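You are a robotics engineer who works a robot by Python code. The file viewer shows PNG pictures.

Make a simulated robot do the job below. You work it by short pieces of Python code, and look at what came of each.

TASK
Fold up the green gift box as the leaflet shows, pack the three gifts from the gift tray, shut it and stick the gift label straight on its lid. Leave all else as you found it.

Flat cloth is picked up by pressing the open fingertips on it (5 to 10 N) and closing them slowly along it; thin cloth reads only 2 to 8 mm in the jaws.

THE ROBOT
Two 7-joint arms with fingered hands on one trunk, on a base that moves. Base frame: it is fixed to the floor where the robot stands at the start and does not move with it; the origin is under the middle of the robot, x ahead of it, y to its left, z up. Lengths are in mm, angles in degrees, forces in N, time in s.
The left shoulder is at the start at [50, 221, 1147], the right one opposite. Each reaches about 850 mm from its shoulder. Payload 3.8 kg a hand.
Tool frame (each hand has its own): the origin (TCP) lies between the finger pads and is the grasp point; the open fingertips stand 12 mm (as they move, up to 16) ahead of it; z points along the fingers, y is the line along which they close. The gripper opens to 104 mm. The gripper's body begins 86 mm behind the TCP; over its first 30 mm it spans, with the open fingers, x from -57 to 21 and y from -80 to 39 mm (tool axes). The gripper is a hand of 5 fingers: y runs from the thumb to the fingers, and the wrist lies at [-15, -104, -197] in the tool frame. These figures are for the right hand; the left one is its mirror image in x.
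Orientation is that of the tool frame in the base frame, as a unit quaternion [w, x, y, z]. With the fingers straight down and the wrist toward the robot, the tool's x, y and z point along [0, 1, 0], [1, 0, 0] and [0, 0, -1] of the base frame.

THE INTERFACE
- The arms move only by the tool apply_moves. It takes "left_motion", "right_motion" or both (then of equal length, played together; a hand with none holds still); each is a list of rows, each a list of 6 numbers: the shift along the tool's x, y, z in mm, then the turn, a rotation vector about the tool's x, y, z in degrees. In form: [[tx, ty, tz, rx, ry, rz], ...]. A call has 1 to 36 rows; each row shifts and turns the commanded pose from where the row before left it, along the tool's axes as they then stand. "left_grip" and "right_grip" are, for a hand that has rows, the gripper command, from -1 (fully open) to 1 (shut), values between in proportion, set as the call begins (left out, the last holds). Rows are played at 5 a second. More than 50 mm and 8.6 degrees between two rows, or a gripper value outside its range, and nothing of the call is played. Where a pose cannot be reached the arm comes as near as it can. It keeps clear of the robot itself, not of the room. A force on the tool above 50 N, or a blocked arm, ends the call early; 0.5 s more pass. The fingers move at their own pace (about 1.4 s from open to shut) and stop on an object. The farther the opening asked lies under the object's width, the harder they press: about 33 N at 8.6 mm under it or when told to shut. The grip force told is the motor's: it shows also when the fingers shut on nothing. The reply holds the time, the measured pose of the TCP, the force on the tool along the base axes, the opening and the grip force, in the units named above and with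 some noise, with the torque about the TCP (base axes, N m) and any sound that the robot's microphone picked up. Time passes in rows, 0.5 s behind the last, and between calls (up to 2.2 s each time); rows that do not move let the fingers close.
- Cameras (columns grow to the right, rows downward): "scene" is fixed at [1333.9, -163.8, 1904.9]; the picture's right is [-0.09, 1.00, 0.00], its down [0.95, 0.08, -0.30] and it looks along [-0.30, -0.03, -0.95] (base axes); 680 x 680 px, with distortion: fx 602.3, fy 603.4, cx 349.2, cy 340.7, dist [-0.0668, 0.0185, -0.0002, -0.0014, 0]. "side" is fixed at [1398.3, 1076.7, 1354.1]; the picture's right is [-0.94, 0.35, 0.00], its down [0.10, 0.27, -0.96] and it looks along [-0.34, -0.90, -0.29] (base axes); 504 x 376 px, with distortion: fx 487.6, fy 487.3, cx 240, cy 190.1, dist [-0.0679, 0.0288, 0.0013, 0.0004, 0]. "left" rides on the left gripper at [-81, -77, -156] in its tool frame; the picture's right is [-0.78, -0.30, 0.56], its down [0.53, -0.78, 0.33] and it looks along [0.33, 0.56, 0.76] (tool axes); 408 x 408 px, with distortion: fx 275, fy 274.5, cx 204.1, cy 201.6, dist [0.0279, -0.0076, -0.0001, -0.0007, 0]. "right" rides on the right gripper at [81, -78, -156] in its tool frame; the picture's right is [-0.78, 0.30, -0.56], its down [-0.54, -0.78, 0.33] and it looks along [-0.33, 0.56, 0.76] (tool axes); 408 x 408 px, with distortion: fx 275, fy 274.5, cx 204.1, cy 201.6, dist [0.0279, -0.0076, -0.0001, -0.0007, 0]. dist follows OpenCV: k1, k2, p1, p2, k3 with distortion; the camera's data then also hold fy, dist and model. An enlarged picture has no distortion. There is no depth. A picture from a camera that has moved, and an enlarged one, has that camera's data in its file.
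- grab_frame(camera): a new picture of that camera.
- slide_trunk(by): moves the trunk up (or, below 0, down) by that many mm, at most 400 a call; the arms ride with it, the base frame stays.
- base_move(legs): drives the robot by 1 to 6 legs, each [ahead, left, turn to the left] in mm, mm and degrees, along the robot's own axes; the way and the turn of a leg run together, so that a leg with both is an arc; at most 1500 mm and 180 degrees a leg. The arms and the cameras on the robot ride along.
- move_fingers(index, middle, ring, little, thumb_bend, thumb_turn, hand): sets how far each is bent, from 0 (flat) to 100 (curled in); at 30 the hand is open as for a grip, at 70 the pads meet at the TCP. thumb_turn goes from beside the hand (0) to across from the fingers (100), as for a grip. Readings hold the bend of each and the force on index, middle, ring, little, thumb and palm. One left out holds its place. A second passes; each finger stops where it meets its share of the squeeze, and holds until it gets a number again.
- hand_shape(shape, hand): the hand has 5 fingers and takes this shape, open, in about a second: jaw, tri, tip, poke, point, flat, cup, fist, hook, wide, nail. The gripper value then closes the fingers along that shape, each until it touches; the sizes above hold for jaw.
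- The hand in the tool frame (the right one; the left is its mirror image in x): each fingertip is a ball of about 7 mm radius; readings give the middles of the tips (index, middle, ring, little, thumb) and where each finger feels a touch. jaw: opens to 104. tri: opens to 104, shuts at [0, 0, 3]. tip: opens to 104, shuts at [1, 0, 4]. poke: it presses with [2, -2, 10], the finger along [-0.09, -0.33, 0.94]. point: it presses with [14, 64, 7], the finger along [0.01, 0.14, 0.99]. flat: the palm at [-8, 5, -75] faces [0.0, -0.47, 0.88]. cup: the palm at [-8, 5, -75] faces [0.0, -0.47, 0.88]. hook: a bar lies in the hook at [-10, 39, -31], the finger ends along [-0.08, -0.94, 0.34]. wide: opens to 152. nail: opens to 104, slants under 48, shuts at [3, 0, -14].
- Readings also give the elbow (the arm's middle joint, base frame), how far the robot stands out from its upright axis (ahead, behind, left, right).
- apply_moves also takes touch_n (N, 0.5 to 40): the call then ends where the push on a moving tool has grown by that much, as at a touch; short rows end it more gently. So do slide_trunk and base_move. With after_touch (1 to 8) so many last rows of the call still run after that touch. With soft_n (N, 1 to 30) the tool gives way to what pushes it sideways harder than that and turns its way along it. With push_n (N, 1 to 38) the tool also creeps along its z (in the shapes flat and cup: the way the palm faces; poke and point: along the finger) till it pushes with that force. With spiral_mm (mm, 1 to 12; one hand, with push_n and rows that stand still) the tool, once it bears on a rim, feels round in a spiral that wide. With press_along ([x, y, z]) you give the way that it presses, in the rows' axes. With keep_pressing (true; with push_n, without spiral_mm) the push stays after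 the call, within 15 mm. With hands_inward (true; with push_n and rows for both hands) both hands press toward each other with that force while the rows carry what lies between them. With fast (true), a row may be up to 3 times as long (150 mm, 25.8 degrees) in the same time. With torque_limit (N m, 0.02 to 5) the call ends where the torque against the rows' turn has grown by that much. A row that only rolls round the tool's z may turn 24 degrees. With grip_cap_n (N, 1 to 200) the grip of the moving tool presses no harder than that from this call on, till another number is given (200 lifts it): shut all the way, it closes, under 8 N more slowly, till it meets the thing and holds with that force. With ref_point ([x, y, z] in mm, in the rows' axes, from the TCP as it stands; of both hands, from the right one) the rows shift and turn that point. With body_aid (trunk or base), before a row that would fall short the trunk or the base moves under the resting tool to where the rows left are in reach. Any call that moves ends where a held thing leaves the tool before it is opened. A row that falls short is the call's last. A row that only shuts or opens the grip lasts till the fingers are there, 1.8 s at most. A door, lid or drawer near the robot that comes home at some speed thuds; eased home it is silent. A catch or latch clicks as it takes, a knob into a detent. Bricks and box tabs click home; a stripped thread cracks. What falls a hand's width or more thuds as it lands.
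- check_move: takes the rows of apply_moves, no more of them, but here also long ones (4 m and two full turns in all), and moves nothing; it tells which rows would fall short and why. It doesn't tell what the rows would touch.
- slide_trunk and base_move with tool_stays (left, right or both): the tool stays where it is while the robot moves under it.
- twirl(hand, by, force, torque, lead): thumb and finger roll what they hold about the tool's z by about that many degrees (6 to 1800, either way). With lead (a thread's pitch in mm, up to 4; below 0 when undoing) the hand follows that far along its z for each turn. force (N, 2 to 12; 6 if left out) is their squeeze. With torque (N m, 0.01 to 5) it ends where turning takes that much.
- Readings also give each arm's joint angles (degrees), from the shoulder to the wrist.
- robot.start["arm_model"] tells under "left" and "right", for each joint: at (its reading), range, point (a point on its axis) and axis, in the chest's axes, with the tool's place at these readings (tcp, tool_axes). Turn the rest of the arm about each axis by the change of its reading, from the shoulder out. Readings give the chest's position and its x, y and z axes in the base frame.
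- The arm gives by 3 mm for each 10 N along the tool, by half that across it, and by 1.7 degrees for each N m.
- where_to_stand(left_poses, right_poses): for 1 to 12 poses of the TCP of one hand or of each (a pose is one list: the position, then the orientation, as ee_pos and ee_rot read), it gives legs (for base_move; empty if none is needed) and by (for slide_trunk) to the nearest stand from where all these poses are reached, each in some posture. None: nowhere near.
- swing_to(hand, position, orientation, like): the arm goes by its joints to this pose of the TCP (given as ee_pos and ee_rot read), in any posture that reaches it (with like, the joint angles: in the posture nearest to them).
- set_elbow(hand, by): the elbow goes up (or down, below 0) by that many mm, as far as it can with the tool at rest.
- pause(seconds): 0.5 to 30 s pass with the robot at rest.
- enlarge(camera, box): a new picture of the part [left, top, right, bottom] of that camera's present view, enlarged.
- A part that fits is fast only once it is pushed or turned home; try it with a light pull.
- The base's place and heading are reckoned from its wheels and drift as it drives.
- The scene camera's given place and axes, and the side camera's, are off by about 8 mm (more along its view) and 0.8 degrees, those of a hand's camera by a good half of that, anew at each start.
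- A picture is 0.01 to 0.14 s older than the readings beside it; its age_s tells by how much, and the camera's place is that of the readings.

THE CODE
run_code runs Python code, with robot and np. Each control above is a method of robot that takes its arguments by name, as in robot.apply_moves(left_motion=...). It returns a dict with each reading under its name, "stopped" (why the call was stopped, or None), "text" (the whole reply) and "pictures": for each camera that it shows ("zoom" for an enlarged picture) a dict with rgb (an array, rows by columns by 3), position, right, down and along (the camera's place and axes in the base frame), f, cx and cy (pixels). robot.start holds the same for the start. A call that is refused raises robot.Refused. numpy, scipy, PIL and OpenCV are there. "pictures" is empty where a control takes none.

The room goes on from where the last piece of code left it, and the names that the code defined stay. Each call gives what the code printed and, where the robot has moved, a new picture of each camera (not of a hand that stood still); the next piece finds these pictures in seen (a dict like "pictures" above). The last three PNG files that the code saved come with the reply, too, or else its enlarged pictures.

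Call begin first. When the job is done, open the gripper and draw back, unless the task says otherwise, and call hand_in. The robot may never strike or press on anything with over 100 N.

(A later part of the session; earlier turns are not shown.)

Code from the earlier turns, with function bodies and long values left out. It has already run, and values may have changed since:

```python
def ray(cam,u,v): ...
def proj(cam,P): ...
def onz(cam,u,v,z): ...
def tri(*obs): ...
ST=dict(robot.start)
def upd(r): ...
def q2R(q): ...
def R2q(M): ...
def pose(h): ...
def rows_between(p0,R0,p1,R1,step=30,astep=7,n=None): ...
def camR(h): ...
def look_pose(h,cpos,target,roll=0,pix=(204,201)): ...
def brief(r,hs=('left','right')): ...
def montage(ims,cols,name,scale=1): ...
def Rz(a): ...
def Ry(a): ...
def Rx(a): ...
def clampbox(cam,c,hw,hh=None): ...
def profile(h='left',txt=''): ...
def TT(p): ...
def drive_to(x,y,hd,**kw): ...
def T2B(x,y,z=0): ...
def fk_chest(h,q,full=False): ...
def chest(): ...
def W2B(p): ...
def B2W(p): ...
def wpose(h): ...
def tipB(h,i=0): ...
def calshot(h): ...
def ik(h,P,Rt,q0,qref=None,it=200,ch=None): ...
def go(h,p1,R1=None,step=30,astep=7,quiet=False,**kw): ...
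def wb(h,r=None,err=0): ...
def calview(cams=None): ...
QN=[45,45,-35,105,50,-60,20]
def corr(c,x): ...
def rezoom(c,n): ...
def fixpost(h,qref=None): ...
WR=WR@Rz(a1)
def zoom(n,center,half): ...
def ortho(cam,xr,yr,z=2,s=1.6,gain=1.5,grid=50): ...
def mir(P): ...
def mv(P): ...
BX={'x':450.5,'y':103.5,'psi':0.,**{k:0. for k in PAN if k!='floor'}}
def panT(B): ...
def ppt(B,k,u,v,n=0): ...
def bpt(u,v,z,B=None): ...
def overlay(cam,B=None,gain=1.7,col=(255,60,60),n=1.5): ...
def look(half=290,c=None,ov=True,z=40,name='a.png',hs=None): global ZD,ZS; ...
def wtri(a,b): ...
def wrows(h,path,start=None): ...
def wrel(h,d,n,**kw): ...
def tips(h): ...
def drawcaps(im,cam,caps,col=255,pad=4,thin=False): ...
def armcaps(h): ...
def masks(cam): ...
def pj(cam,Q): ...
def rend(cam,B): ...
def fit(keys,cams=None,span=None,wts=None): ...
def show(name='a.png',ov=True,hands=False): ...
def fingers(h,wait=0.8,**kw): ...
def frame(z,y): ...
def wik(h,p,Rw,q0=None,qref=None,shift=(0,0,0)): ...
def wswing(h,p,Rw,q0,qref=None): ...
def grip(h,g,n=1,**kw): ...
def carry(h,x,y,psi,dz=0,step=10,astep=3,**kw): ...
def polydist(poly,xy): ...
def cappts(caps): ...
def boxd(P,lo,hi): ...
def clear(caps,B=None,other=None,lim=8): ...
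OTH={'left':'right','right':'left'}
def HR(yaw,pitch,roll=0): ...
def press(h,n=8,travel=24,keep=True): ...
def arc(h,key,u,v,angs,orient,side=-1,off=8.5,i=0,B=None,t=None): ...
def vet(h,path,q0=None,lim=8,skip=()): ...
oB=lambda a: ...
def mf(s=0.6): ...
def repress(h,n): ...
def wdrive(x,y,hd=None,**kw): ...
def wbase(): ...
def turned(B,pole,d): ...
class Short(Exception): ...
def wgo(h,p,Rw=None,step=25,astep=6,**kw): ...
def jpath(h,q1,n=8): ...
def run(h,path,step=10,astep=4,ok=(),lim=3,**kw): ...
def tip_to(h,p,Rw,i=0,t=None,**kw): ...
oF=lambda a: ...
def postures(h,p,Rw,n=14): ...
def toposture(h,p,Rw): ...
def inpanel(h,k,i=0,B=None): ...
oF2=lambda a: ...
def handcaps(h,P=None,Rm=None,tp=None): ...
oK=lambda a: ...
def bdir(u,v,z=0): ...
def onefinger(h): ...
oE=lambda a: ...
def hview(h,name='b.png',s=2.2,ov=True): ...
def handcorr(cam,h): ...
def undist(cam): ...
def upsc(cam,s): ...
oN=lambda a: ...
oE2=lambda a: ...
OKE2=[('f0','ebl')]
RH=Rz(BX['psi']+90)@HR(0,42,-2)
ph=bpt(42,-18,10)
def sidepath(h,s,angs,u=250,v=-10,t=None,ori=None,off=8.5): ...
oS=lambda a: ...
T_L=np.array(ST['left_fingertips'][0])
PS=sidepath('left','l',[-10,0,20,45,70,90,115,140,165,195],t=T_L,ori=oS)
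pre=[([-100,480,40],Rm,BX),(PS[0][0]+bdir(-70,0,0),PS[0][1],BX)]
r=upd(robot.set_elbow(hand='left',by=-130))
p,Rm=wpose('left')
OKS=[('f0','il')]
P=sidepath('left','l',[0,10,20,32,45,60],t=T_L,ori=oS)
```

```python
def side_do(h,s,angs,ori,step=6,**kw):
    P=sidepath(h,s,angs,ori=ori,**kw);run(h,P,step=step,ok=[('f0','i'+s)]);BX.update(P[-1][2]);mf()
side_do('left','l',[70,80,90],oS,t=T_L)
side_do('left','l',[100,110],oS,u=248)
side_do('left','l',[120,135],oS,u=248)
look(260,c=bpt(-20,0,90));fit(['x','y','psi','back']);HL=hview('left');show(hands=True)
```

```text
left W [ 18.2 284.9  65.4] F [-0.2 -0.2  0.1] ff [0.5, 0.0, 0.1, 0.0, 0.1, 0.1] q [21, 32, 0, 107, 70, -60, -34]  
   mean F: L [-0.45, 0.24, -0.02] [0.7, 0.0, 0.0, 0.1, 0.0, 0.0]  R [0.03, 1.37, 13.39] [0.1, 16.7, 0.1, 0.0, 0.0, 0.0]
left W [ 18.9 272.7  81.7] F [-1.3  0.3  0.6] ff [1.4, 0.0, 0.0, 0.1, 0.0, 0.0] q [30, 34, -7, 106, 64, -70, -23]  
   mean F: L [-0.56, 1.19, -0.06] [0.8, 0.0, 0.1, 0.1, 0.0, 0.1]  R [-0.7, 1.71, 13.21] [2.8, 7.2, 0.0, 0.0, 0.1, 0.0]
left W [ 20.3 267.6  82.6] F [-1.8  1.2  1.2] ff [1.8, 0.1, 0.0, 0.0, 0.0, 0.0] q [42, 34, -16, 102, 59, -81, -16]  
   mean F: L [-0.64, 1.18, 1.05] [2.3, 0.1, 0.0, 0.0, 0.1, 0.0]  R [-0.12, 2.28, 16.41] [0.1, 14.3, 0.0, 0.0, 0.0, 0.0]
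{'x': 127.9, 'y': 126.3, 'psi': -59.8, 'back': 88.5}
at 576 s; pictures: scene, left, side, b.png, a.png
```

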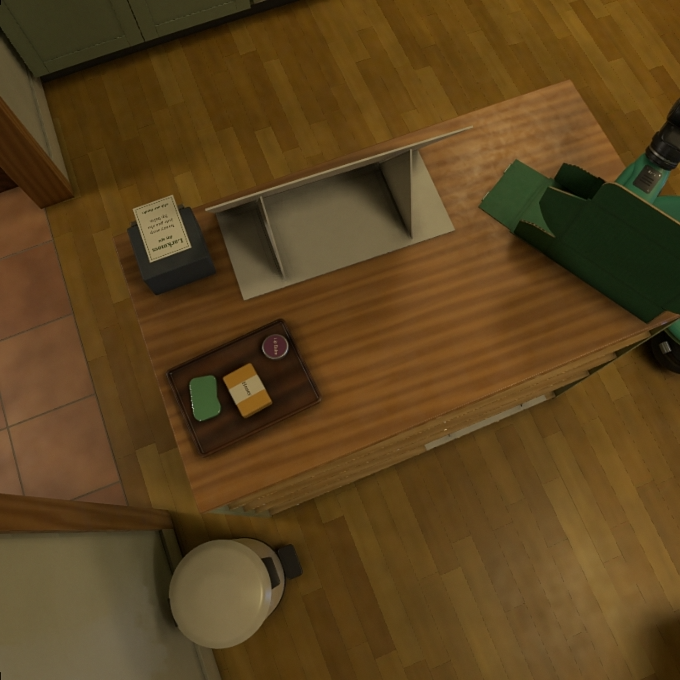

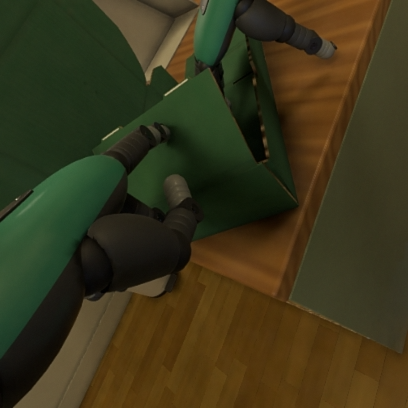

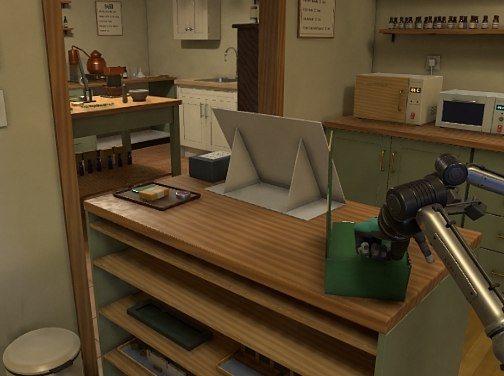

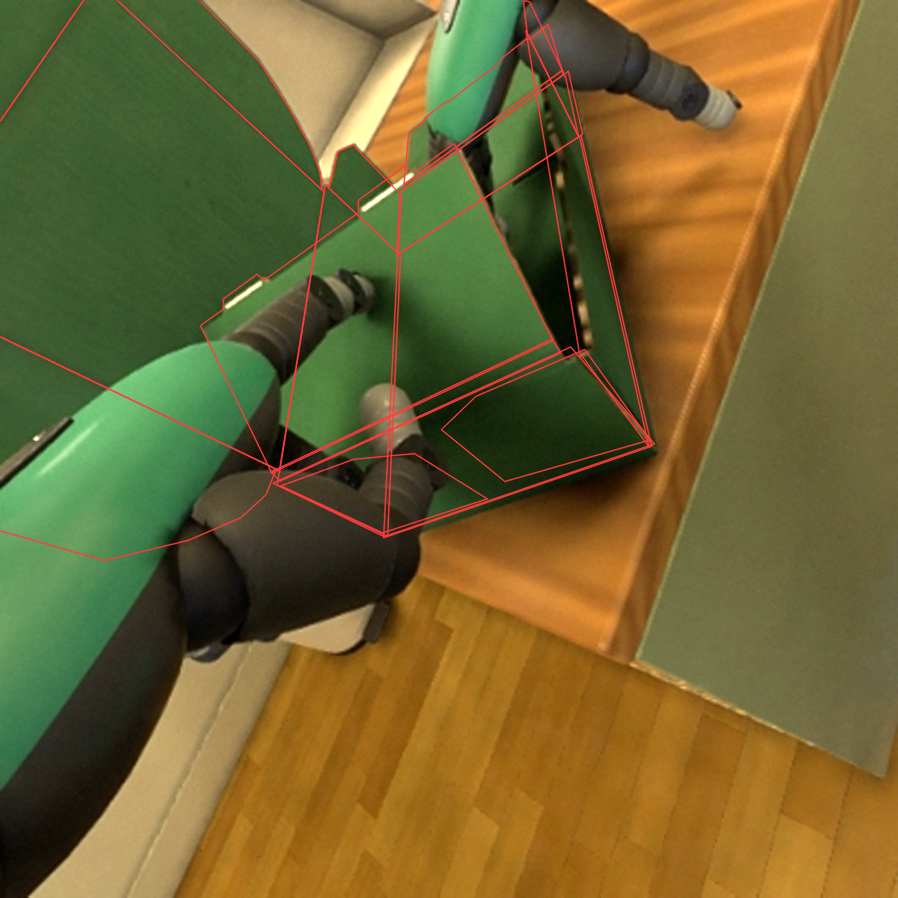

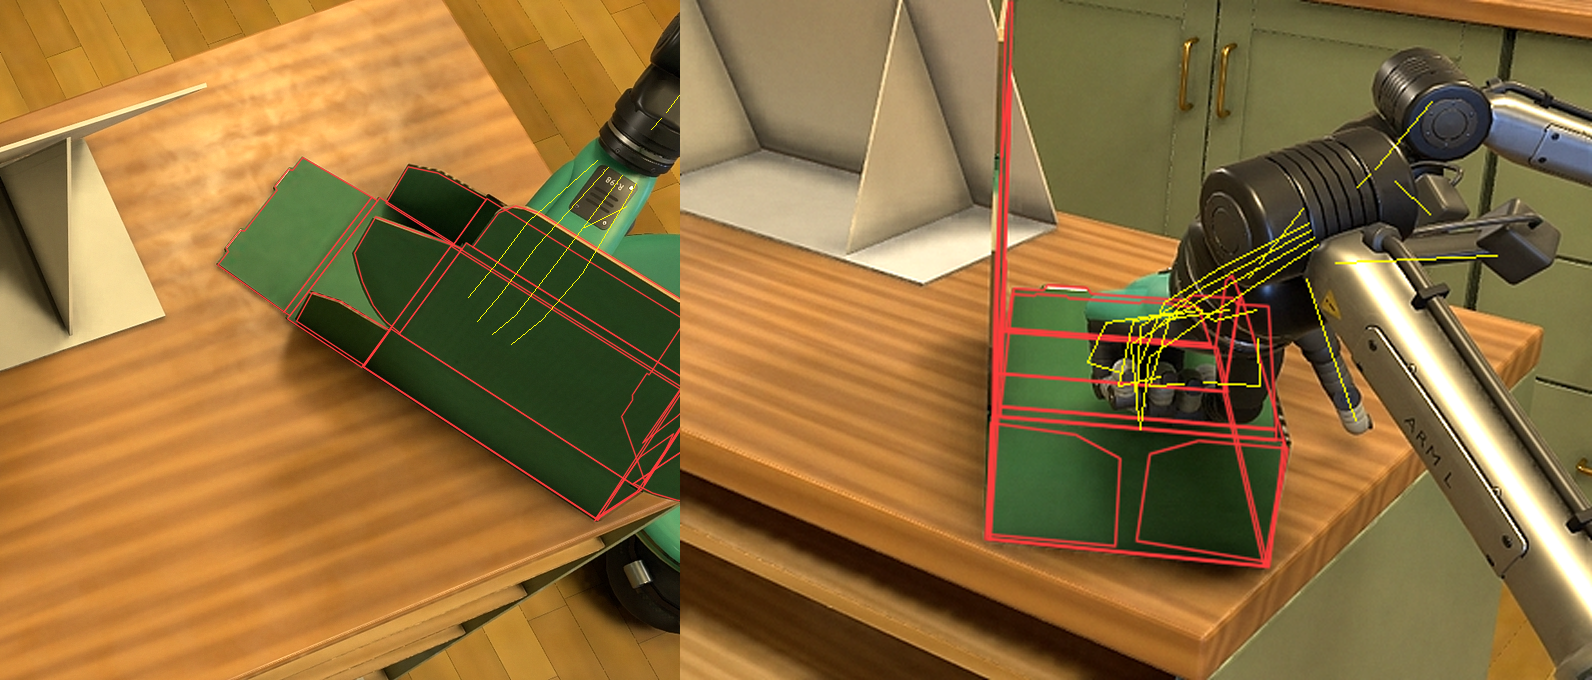

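```python
side_do('left','l',[150,165],oS,u=246)
side_do('left','l',[180,195],oS,u=246)
HL=hview('left','b.png',s=1.9);HR_=hview('right','c.png',s=1.9,ov=False)
look(200,c=bpt(-60,0,60));show(hands=True)
```

```text
left W [ 24.5 258.7  88.5] F [-0.9 -0.4  1.7] ff [1.9, 0.1, 0.0, 0.1, 0.1, 0.0] q [56, 29, -26, 91, 55, -95, -13]  
   mean F: L [0.18, 1.09, 1.99] [2.0, 0.1, 0.0, 0.0, 0.0, 0.1]  R [-0.48, 2.14, 15.81] [0.1, 11.8, 0.0, 0.0, 0.0, 0.1]
left W [ 29.6 249.9  91. ] F [-0.7 -1.   1.8] ff [1.7, 0.0, 0.0, 0.0, 0.0, 0.0] q [68, 22, -35, 76, 52, -105, -13]  
   mean F: L [-0.04, -0.77, 1.94] [1.8, 0.0, 0.0, 0.0, 0.1, 0.1]  R [-0.25, 0.95, 13.8] [0.0, 17.6, 0.0, 0.0, 0.0, 0.0]
at 580 s; pictures: scene, right, left, side, b.png, c.png, a.png
```

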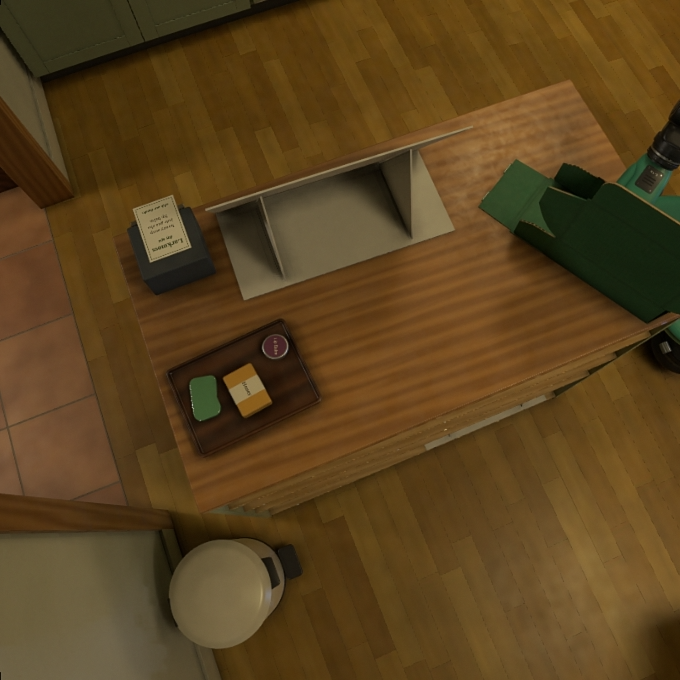

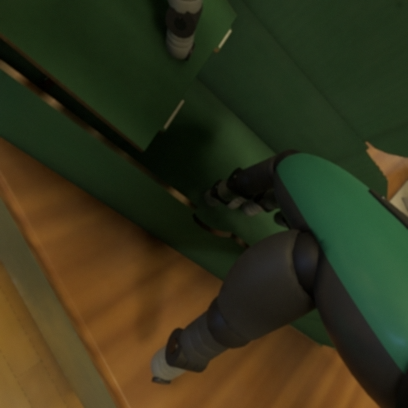

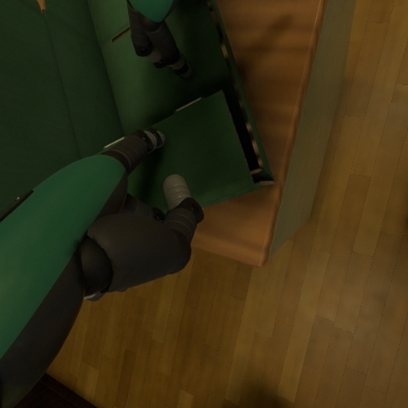

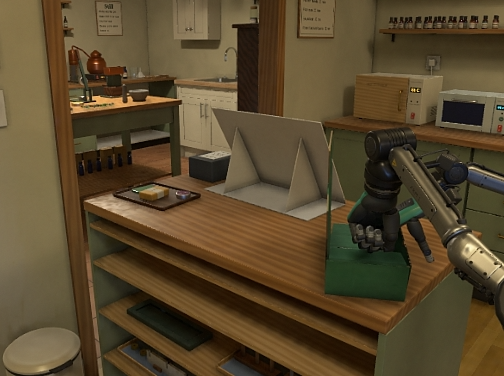

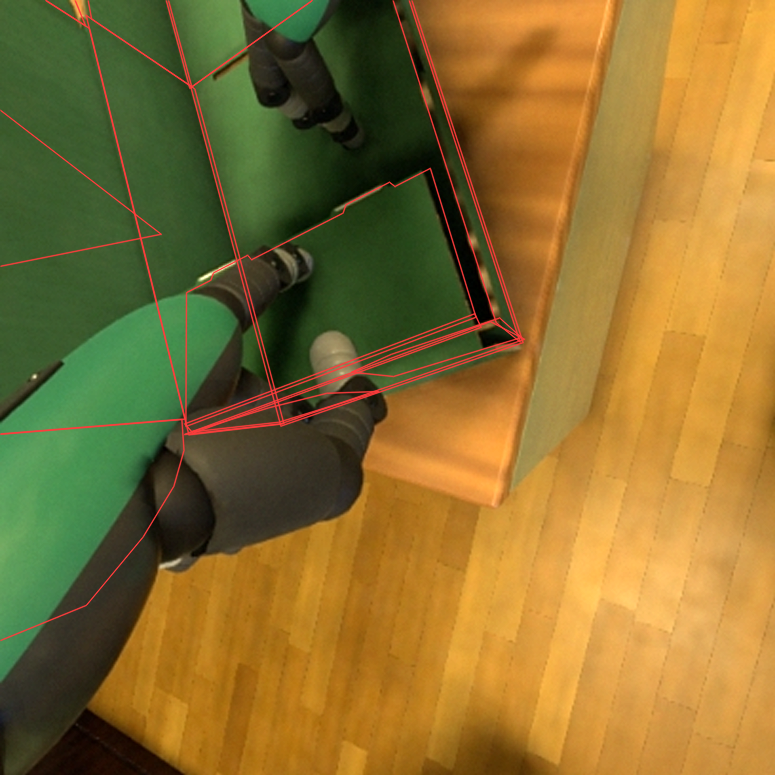

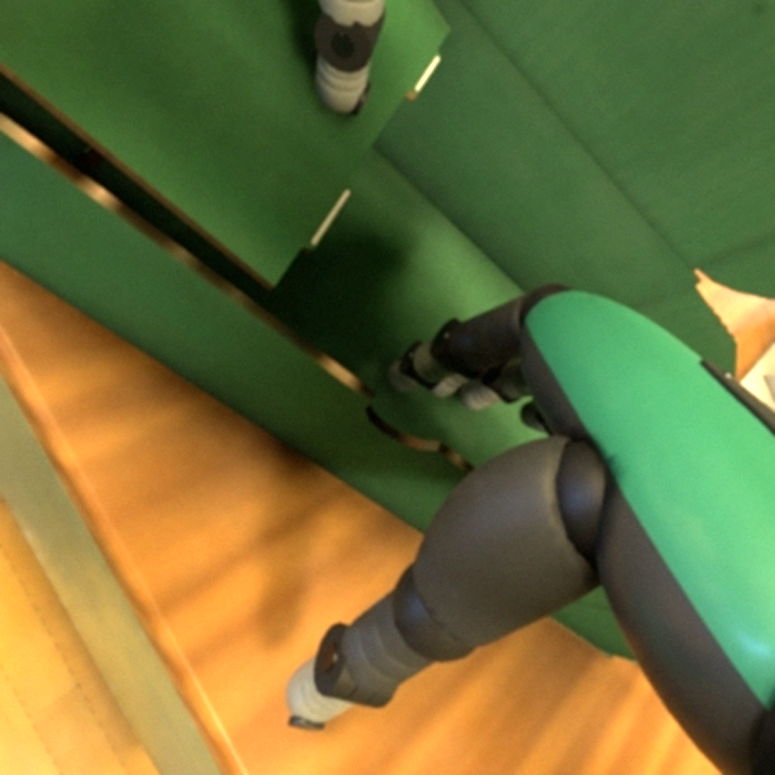

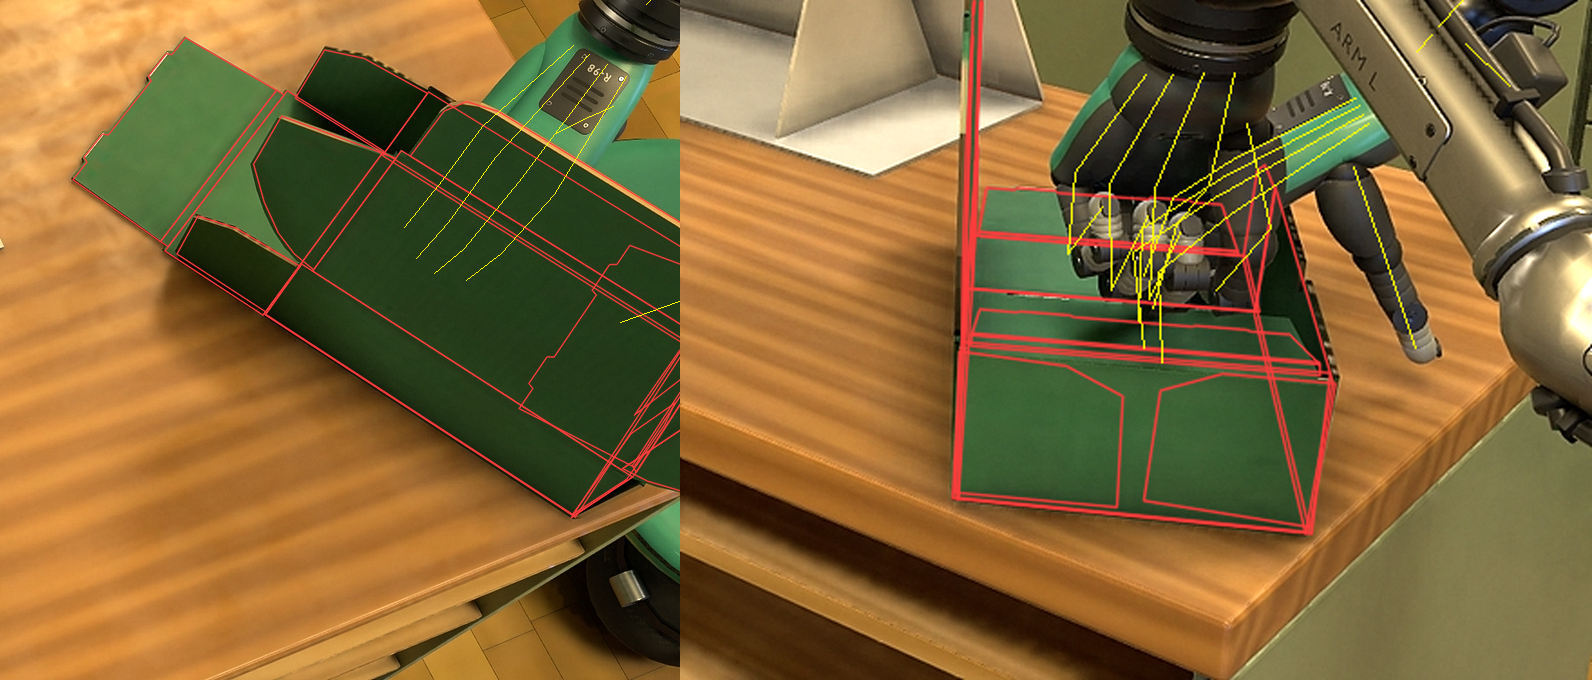

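```python
P=sidepath('left','l',[180,160,140],ori=lambda a:HR(-75,np.interp(a,[140,195],[40,58]),0),u=246)
run('left',P,step=7,ok='*');mf()
p,Rm=wpose('left');wgo('left',p+bdir(-40,-10,50),ok='*',step=12);mf()
BX.update(sl=62,tl=25,il=25)
HL=hview('left','b.png',s=1.9)
look(200,c=bpt(-60,0,60));show(hands=True)
```

```text
left W [ 14.6 268.1 107. ] F [-1.   0.1 -0.1] ff [0.2, 0.0, 0.0, 0.0, 0.0, 0.0] q [54, 32, -23, 95, 57, -96, -12]  
   mean F: L [0.06, -0.09, 0.65] [0.5, 0.1, 0.0, 0.0, 0.1, 0.0]  R [-0.27, 1.39, 13.95] [0.8, 10.2, 0.0, 0.0, 0.1, 0.0]
left W [-12.1 294.4 155.8] F [-0.2 -0.7 -0.4] ff [0.0, 0.0, 0.1, 0.1, 0.0, 0.0] q [56, 36, -19, 101, 62, -102, -10]  
   mean F: L [-0.08, -0.11, 0.04] [0.0, 0.0, 0.0, 0.1, 0.0, 0.0]  R [0.4, 1.33, 14.01] [0.0, 16.8, 0.0, 0.0, 0.0, 0.1]
at 586 s; pictures: scene, right, left, side, b.png, a.png
```

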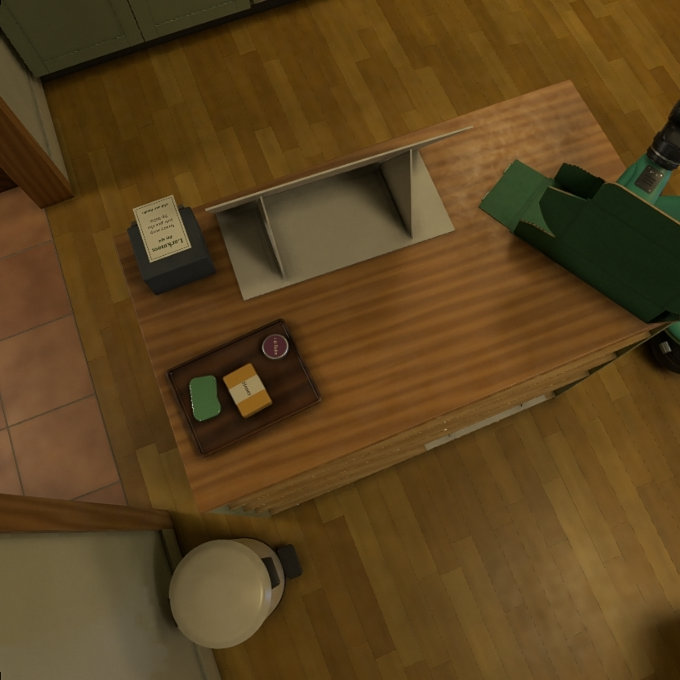

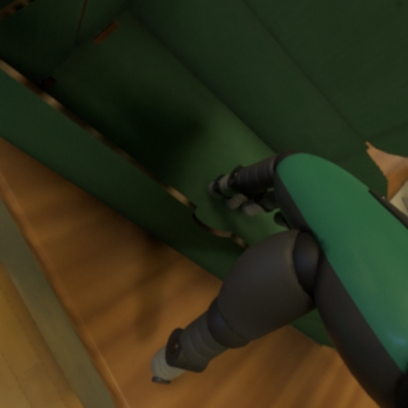

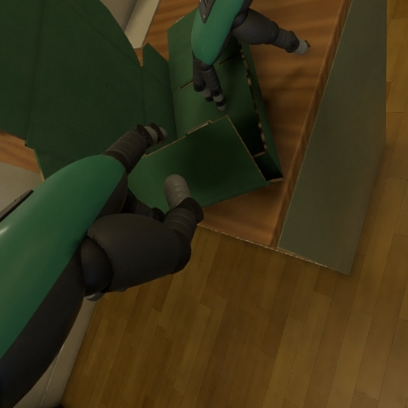

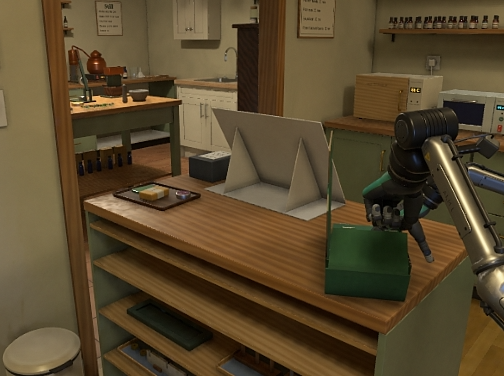

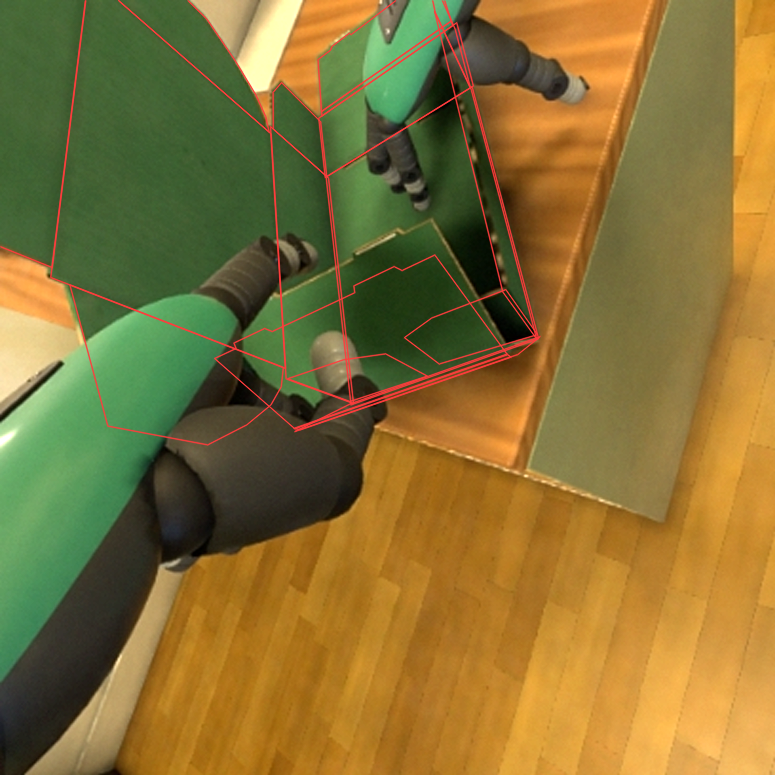

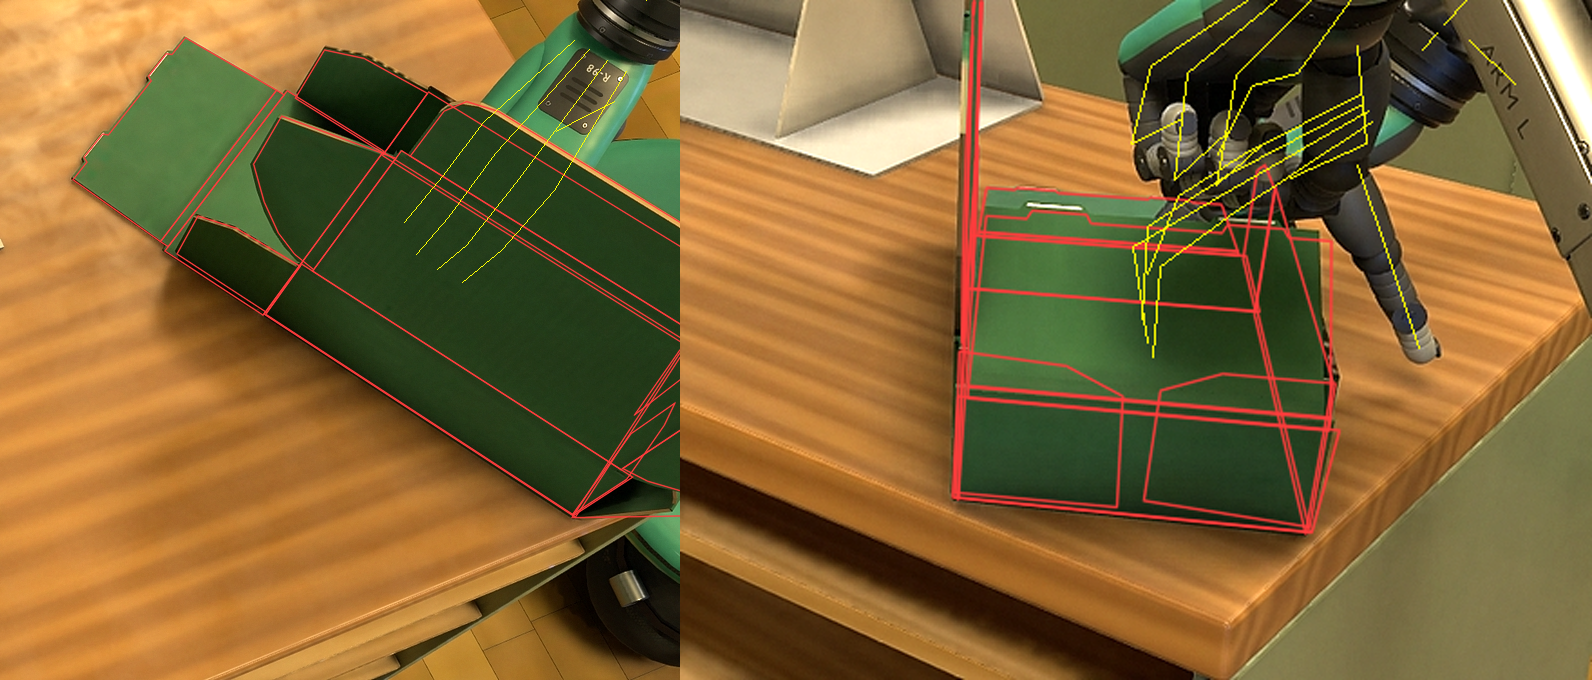

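```python
BX.update(sl=70,tl=28,il=28)
p,Rm=wpose('left');wgo('left',p+bdir(-60,-10,30),Rz(BX['psi']+90)@HR(-80,20))
upd(robot.hand_shape(shape='jaw',hand='left'))
def jawtips(h,gap):
    y=gap/2+7;s=1 if h=='right' else -1
    return np.array([[6*s,y,4],[-11*s,y,4],[-27.5*s,y+1,0],[-42.5*s,y*0.92+3,-12-7*(gap/104)**2],[0,-y,3]])
def pinchpath(h,s,states,v=-10,zt=36,rf=50):
    sg=-1 if s=='l' else 1;out=[]
    for a,f,extra in states:
        Bb=dict(BX,**{'s'+s:a,'t'+s:f/2,'i'+s:f/2})
        Pf=ppt(Bb,'i'+s,sg*(195.5+rf),v,-8.5-extra);Pt=ppt(Bb,'s'+s,sg*(114+zt),v,-8.5-extra)
        y=Pf-Pt;gap=np.linalg.norm(y)-14;y/=np.linalg.norm(y)
        x=bdir(0,-sg);z=np.cross(x,y);Rw=np.c_[x,y,z]
        out.append(((Pf+Pt)/2-3.5*z,Rw,Bb,gap))
    return out
def vetp(h,path,lim=8):
    q=np.array(ST[h+'_joint angles'],float);oc=handcaps(OTH[h])+armcaps(OTH[h])
    for k,(p,Rw,Bb,gap) in enumerate(path):
        q,e,a,pts=wik(h,p,Rw,q,QN)
        c={'%s-%s'%kk:vv for kk,vv in clear(handcaps(h,p,Rw,jawtips(h,gap)),Bb,oc,lim).items()}
        print(k,p,'gap %.0f tilt %.0f'%(gap,np.degrees(np.arcsin(Rw[2,1]))),np.round(q).astype(int).tolist(),('IK! %.0f %.0f'%(e,a)) if e>2 or a>1 else '',c)
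PP=pinchpath('left','l',[(70,56,10),(72,58,0),(82,66,0),(89,78,0),(90,92,0),(90,106,0),(90,120,0),(90,135,0),(90,150,0),(90,165,0),(90,180,0)])
vetp('left',PP)
```

```text
left W [-51.9 343.2 187.3] F [ 0.5  0.2 -0.6] ff [0.0, 0.0, 0.0, 0.1, 0.0, 0.0] q [35, 41, 8, 114, 78, -92, -20]  
0 [ 50.  240.2  80. ] gap 89 tilt 79 [29, 2, 20, 71, 110, -78, -93]  {}
1 [ 56.2 229.6  78.9] gap 79 tilt 76 [30, 2, 18, 72, 108, -75, -91]  {'thd-sl': -2, 'f1d-il': -1, 'f2d-il': 3, 'f0d-il': -1}
2 [ 64.5 215.4  77.4] gap 77 tilt 61 [29, 11, 7, 79, 101, -65, -79]  {'thd-efl': 7, 'thd-sl': -2, 'f1d-il': -1, 'f2d-il': 3, 'f0d-il': -1}
3 [ 70.6 204.8  71.7] gap 73 tilt 48 [33, 20, -5, 83, 94, -59, -66]  {'thd-efl': 2, 'thd-ebl': 8, 'thd-sl': -2, 'f1d-il': -1, 'f2d-il': 3, 'f0d-il': -1}
4 [ 72.4 201.8  65.4] gap 67 tilt 39 [37, 26, -14, 84, 89, -58, -56]  {'thd-efl': 2, 'thd-ebl': 8, 'thd-sl': -2, 'f1d-il': -1, 'f2d-il': 3, 'f0d-il': -1}
5 [ 72.7 201.2  59.3] gap 60 tilt 30 [42, 30, -21, 84, 85, -59, -49]  {'thd-efl': 2, 'thd-ebl': 8, 'thd-sl': -2, 'f1d-il': -1, 'f2d-il': 3, 'f0d-il': -1}
6 [ 72.3 201.9  53.2] gap 52 tilt 22 [48, 31, -27, 83, 80, -62, -42]  {'thd-efl': 1, 'thd-ebl': 8, 'thd-sl': -2, 'f1d-il': -1, 'f2d-il': 2, 'f0d-il': -1}
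7 [ 71.1 203.9  47.1] gap 43 tilt 13 [54, 31, -33, 80, 75, -67, -36]  {'thd-efl': 1, 'thd-ebl': 7, 'thd-sl': -2, 'f1d-il': -1, 'f2d-il': 2, 'f0d-il': -1}
8 [ 69.3 207.2  42. ] gap 33 tilt 2 [61, 29, -39, 76, 71, -74, -32]  {'thd-efl': 1, 'thd-ebl': 7, 'thd-sl': -2, 'thp-sl': 4, 'thd-tl': 4, 'thp-tl': 4, 'f1d-il': -1, 'f2d-il': 2, 'f3d-il': 8, 'f0d-il': -1}
9 [ 66.8 211.3  38. ] gap 22 tilt -9 [67, 25, -44, 69, 66, -83, -29]  {'thd-efl': 1, 'thd-ebl': 7, 'thd-sl': -2, 'thp-sl': 0, 'thd-tl': -2, 'thp-tl': 0, 'f3d-il': 7, 'f1d-il': -1, 'f0d-il': -1, 'f2d-il': 2, 'thp-il': 3, 'thd-il': 4}
10 [ 64.1 216.   35.4] gap 11 tilt -25 [75, 16, -49, 56, 59, -93, -29]  {'f1d-efl': 4, 'thd-efl': -4, 'f0d-efl': 2, 'thd-ebl': 7, 'f1d-ebl': 8, 'f1d-sl': 5, 'f0d-sl': 5, 'f2d-sl': 8, 'thp-sl': -3, 'thd-sl': -10, 'thd-tl': -10, 'thp-tl': -3, 'f3d-il': 8, 'f1d-il': -1, 'f0d-il': -1, 'f2d-il': 2, 'thp-il': -3, 'thd-il': -5}
at 589 s; pictures: scene, left, side
```

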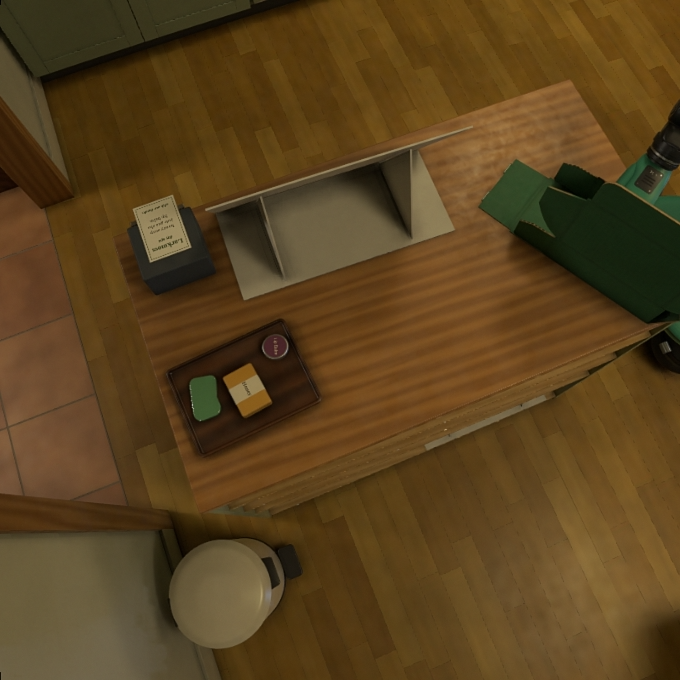

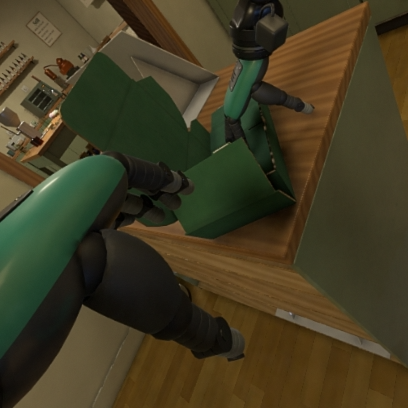

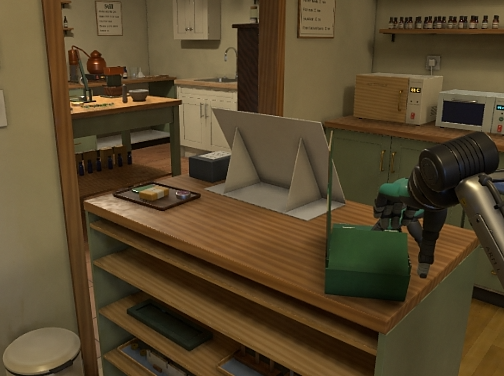

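```python
def pstep(h,e,quiet=True,**kw):
    p,Rw,Bb,gap=e
    r=run(h,[(p,Rw)],step=5,astep=3,ok='*',quiet=True,check=False,**{h+'_grip':float(np.clip(1-gap/52,-1,1))},**kw)
    BX.update(Bb);s='l' if h=='left' else 'r'
    print('wall %.0f flap %.0f gap %.0f open %.1f'%(Bb['s'+s],2*Bb['t'+s],gap,r[h+'_opening']),r[h+'_finger forces'],'F',Rz(-BX['psi'])@WR.T@np.array(r[h+'_ft_force']),'finger',inpanel(h,'i'+s,1),'thumb',inpanel(h,'s'+s,4),r['stopped'] or '')
    snd(r);return r
def snd(r):
    for l in r['text'].split('\n'):
        if any(w in l.lower() for w in('sound','heard','click','thud','crack','microphone')): print('   !!',l)
PP=pinchpath('left','l',[(70,56,12)],zt=34)
p0_,R0_,_,g0=PP[0]
grip('left',float(1-g0/52),grip_cap_n=14)
run('left',[(p0_-R0_@[0,0,90]+[0,0,40],R0_),(p0_-R0_@[0,0,45],R0_),(p0_,R0_)],step=15,astep=6)
for e in pinchpath('left','l',[(73,58,1),(82,68,0),(88,82,0),(89,94,0),(89,104,0),(89,113,0),(89,122,0),(89,130,0)],zt=34): pstep('left',e)
HR_=hview('right','b.png',s=1.9);look(200,c=bpt(-60,0,60));show(hands=True)
```

```text
left W [-51.7 343.3 187.4] F [-0.3  0.3 -0.1] ff [0.1, 0.0, 0.0, 0.0, 0.0, 0.0] q [35, 41, 8, 114, 78, -92, -20]  
   open 93.6 force 0.1
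Traceback (most recent call last):
  File "code81", line 14, in <module>
    run('left',[(p0_-R0_@[0,0,90]+[0,0,40],R0_),(p0_-R0_@[0,0,45],R0_),(p0_,R0_)],step=15,astep=6)
    ~~~^^^^^^^^^^^^^^^^^^^^^^^^^^^^^^^^^^^^^^^^^^^^^^^^^^^^^^^^^^^^^^^^^^^^^^^^^^^^^^^^^^^^^^^^^^^
  File "code48", line 16, in run
    if bad: raise Short('would touch %s'%bad)
            ^^^^^^^^^^^^^^^^^^^^^^^^^^^^^^^^^
Short: would touch {(2, 'thd', 'sl'): 1, (2, 'f0d', 'il'): 2}
at 590 s; pictures: scene, left, side
```

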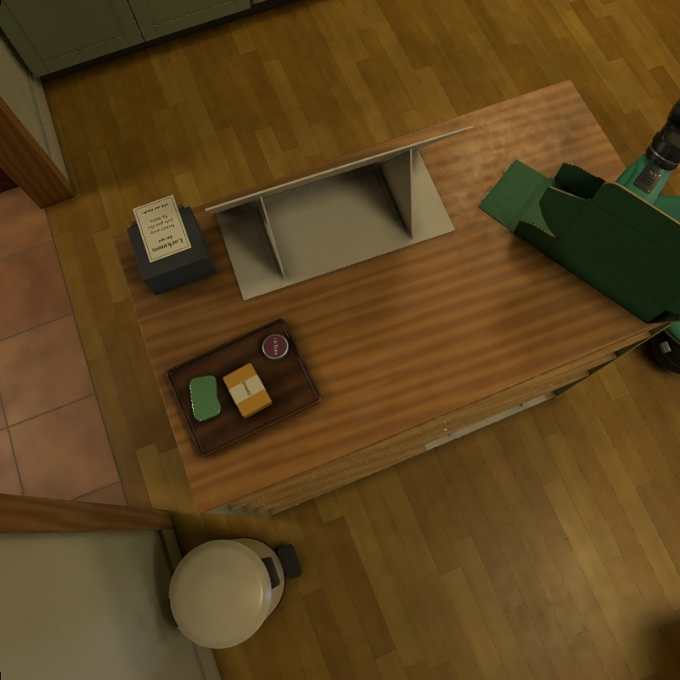

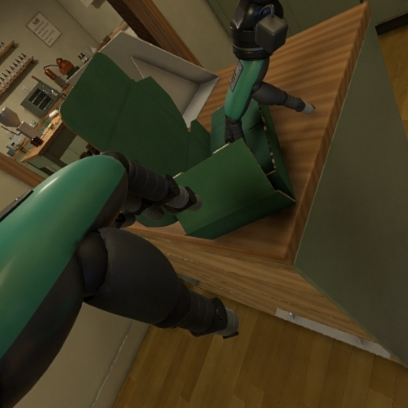

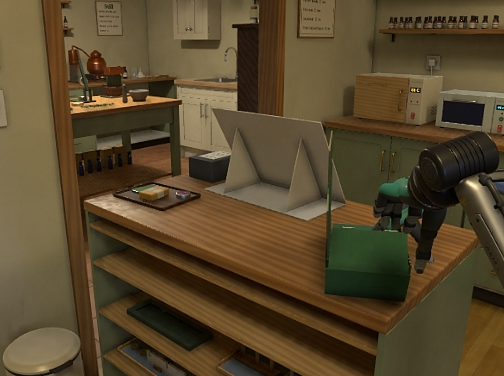

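```python
run('left',[(p0_-R0_@[0,0,90]+[0,0,40],R0_),(p0_-R0_@[0,0,45],R0_),(p0_,R0_)],step=15,astep=6,ok=[('thd','sl'),('f','il')])
for e in pinchpath('left','l',[(73,58,1),(82,68,0),(88,82,0),(89,94,0),(89,104,0),(89,113,0),(89,122,0),(89,130,0)],zt=34): pstep('left',e)
HR_=hview('right','b.png',s=1.9);look(200,c=bpt(-60,0,60));show(hands=True)
```

```text
left W [ 48.3 242.6  76.2] F [ 0.1 -0.3  0.1] ff [0.0, 0.0, 0.1, 0.0, 0.0, 0.2] q [27, 12, 6, 70, 127, -70, -98]  
wall 73 flap 58 gap 81 open 83.9 [0.0, 0.0, 0.1, 0.0, 0.9, 0.1] F [-0.6  1.3 -0.4] finger [-247.6   -0.5   -7.7] thumb [-146.3  -11.5   -7.5] 
wall 82 flap 68 gap 77 open 76.5 [0.1, 0.1, 0.0, 0.0, 0.3, 0.0] F [-0.6  0.1  0. ] finger [-245.9    1.7   -7. ] thumb [-146.7   -9.5   -9.5] 
wall 88 flap 82 gap 72 open 67.8 [0.3, 0.6, 0.0, 0.0, 2.3, 0.1] F [-2.8  1.   2.2] finger [-242.9    2.9   -9.6] thumb [-153.7   -8.2   -8.2] 
wall 89 flap 94 gap 67 open 66.0 [1.2, 0.2, 0.1, 0.0, 2.1, 0.1] F [-2.7  1.1  1.4] finger [-244.6    1.9   -7.6] thumb [-148.7  -10.    -8.6] 
wall 89 flap 104 gap 62 open 60.7 [1.0, 0.7, 0.0, 0.1, 4.4, 0.1] F [-4.1  0.6  3. ] finger [-245.6   -0.1   -7.5] thumb [-148.6  -11.4   -7.4] 
wall 89 flap 113 gap 57 open 56.4 [1.3, 0.4, 0.0, 0.0, 3.6, 0.0] F [-2.5  0.8  2.9] finger [-245.6    1.6   -9.6] thumb [-150.6   -9.8   -7.6] 
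wall 89 flap 122 gap 52 open 51.2 [0.8, 0.6, 0.5, 0.1, 4.0, 0.1] F [-2.2  0.2  3.1] finger [-246.6    0.3   -8.6] thumb [-147.5  -11.1   -7.4] 
wall 89 flap 130 gap 47 open 47.1 [1.2, 0.9, 0.0, 0.0, 4.6, 0.2] F [-2.7 -0.8  2.6] finger [-247.7    1.2  -10.5] thumb [-148.7  -10.3   -7.2]
at 605 s; pictures: scene, left, side, b.png, a.png
```

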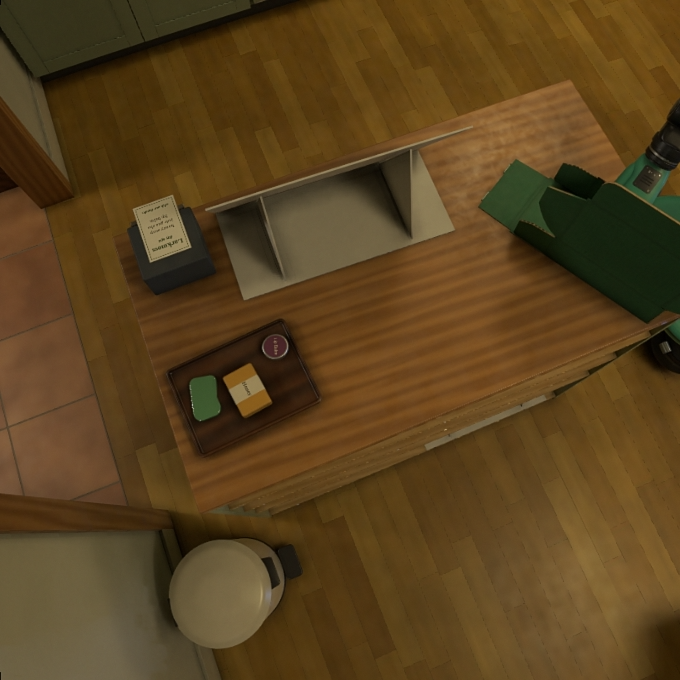

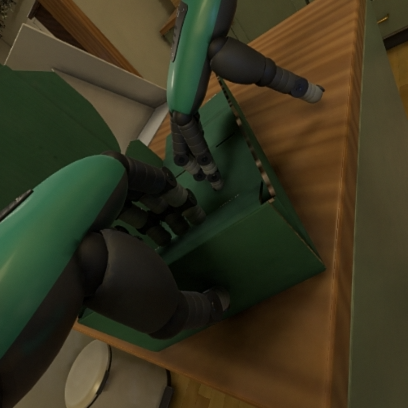

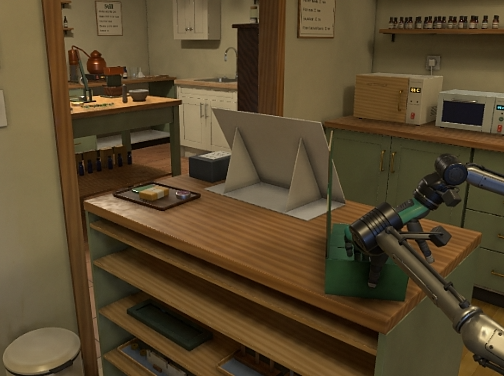

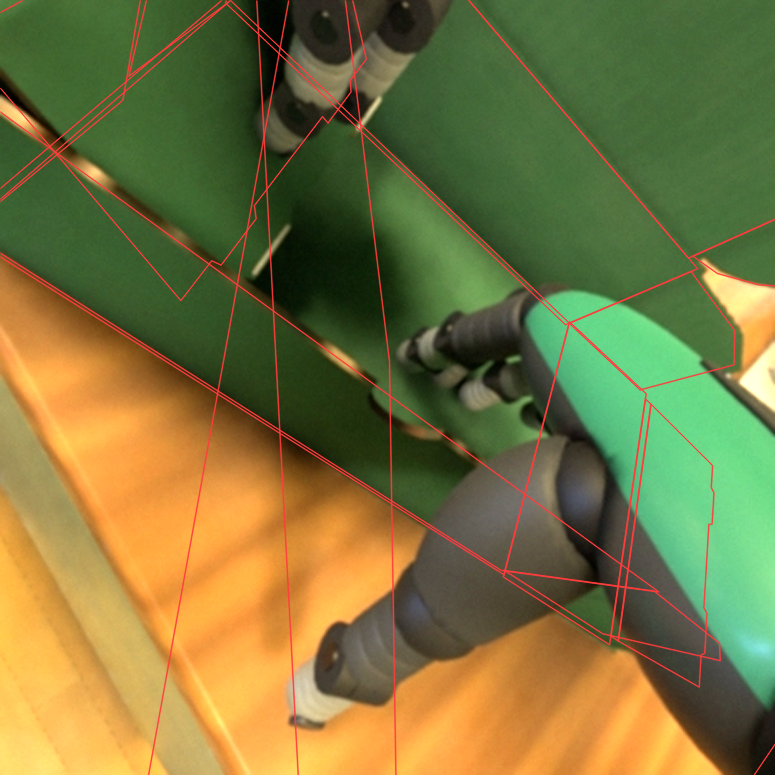

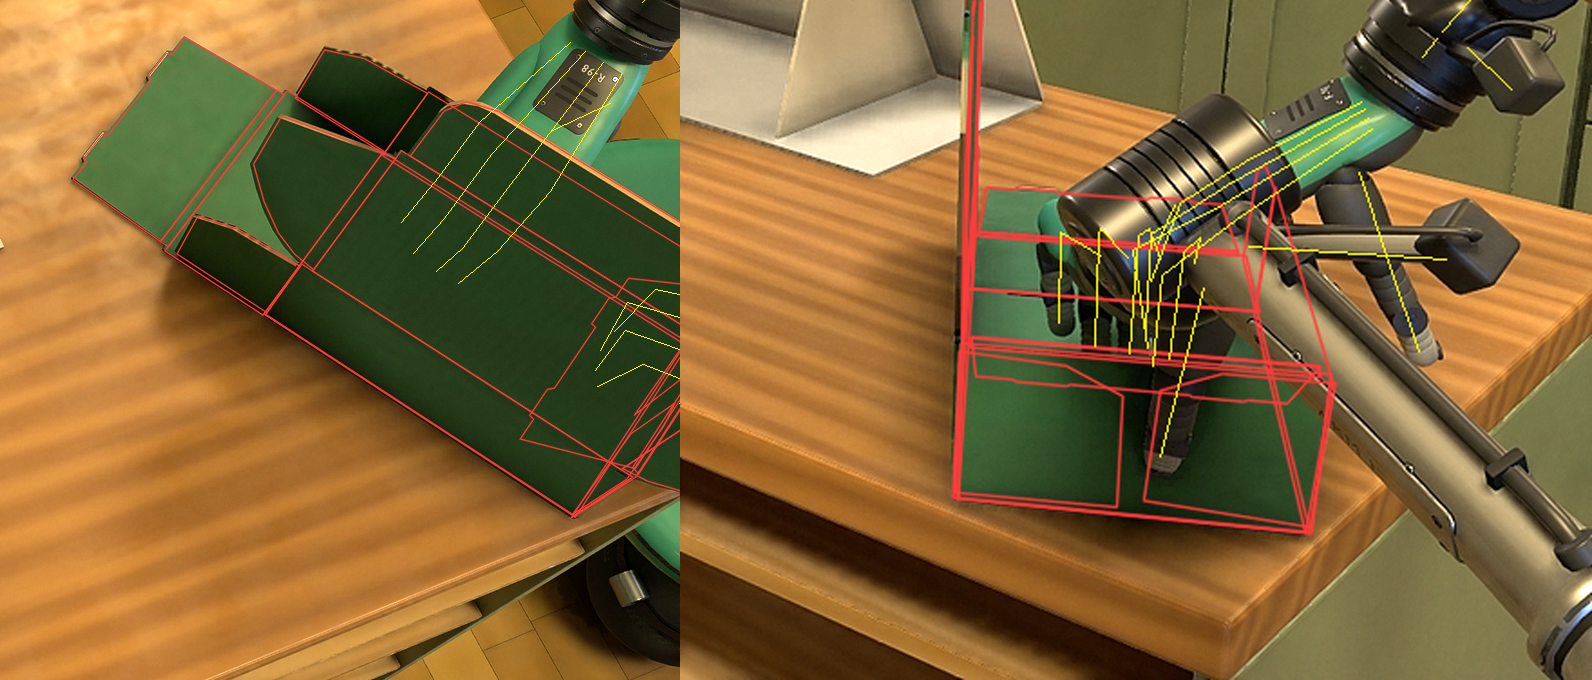

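```python
for f,zt,rf in ((138,33,50),(146,31,49),(154,30,48),(162,29,47),(170,28,46)):
    pstep('left',pinchpath('left','l',[(89.5,f,0)],zt=zt,rf=rf)[0])
HR_=hview('right','b.png',s=1.9);HL=hview('left','c.png',s=1.9,ov=False)
```

```text
wall 90 flap 138 gap 41 open 43.1 [1.6, 1.1, 0.0, 0.0, 3.7, 0.0] F [-2.7 -1.5  4. ] finger [-245.4    0.9   -9.7] thumb [-148.1   -9.6   -7.9] 
wall 90 flap 146 gap 36 open 37.5 [1.8, 1.3, 0.1, 0.0, 4.5, 0.0] F [-0.7  0.8  2. ] finger [-244.7    0.4   -7.9] thumb [-146.2   -9.6   -7.1] 
wall 90 flap 154 gap 30 open 29.6 [2.3, 0.9, 0.0, 0.0, 9.5, 0.0] F [-5.6  0.2  0.8] finger [-240.6    1.    -4.4] thumb [-146.8  -11.2   -7.5] 
wall 90 flap 162 gap 23 open 25.2 [2.9, 1.5, 0.1, 0.0, 11.5, 0.1] F [-7.5 -1.2  4.4] finger [-241.3    1.8   -6.5] thumb [-146.    -9.8   -6.6] 
wall 90 flap 170 gap 17 open 24.6 [5.2, 3.5, 0.0, 0.1, 10.9, 0.0] F [-2.8  0.4  4.8] finger [-240.6    1.3  -12.3] thumb [-145.    -9.9   -7.1]
at 610 s; pictures: scene, right, left, side, b.png, c.png
```

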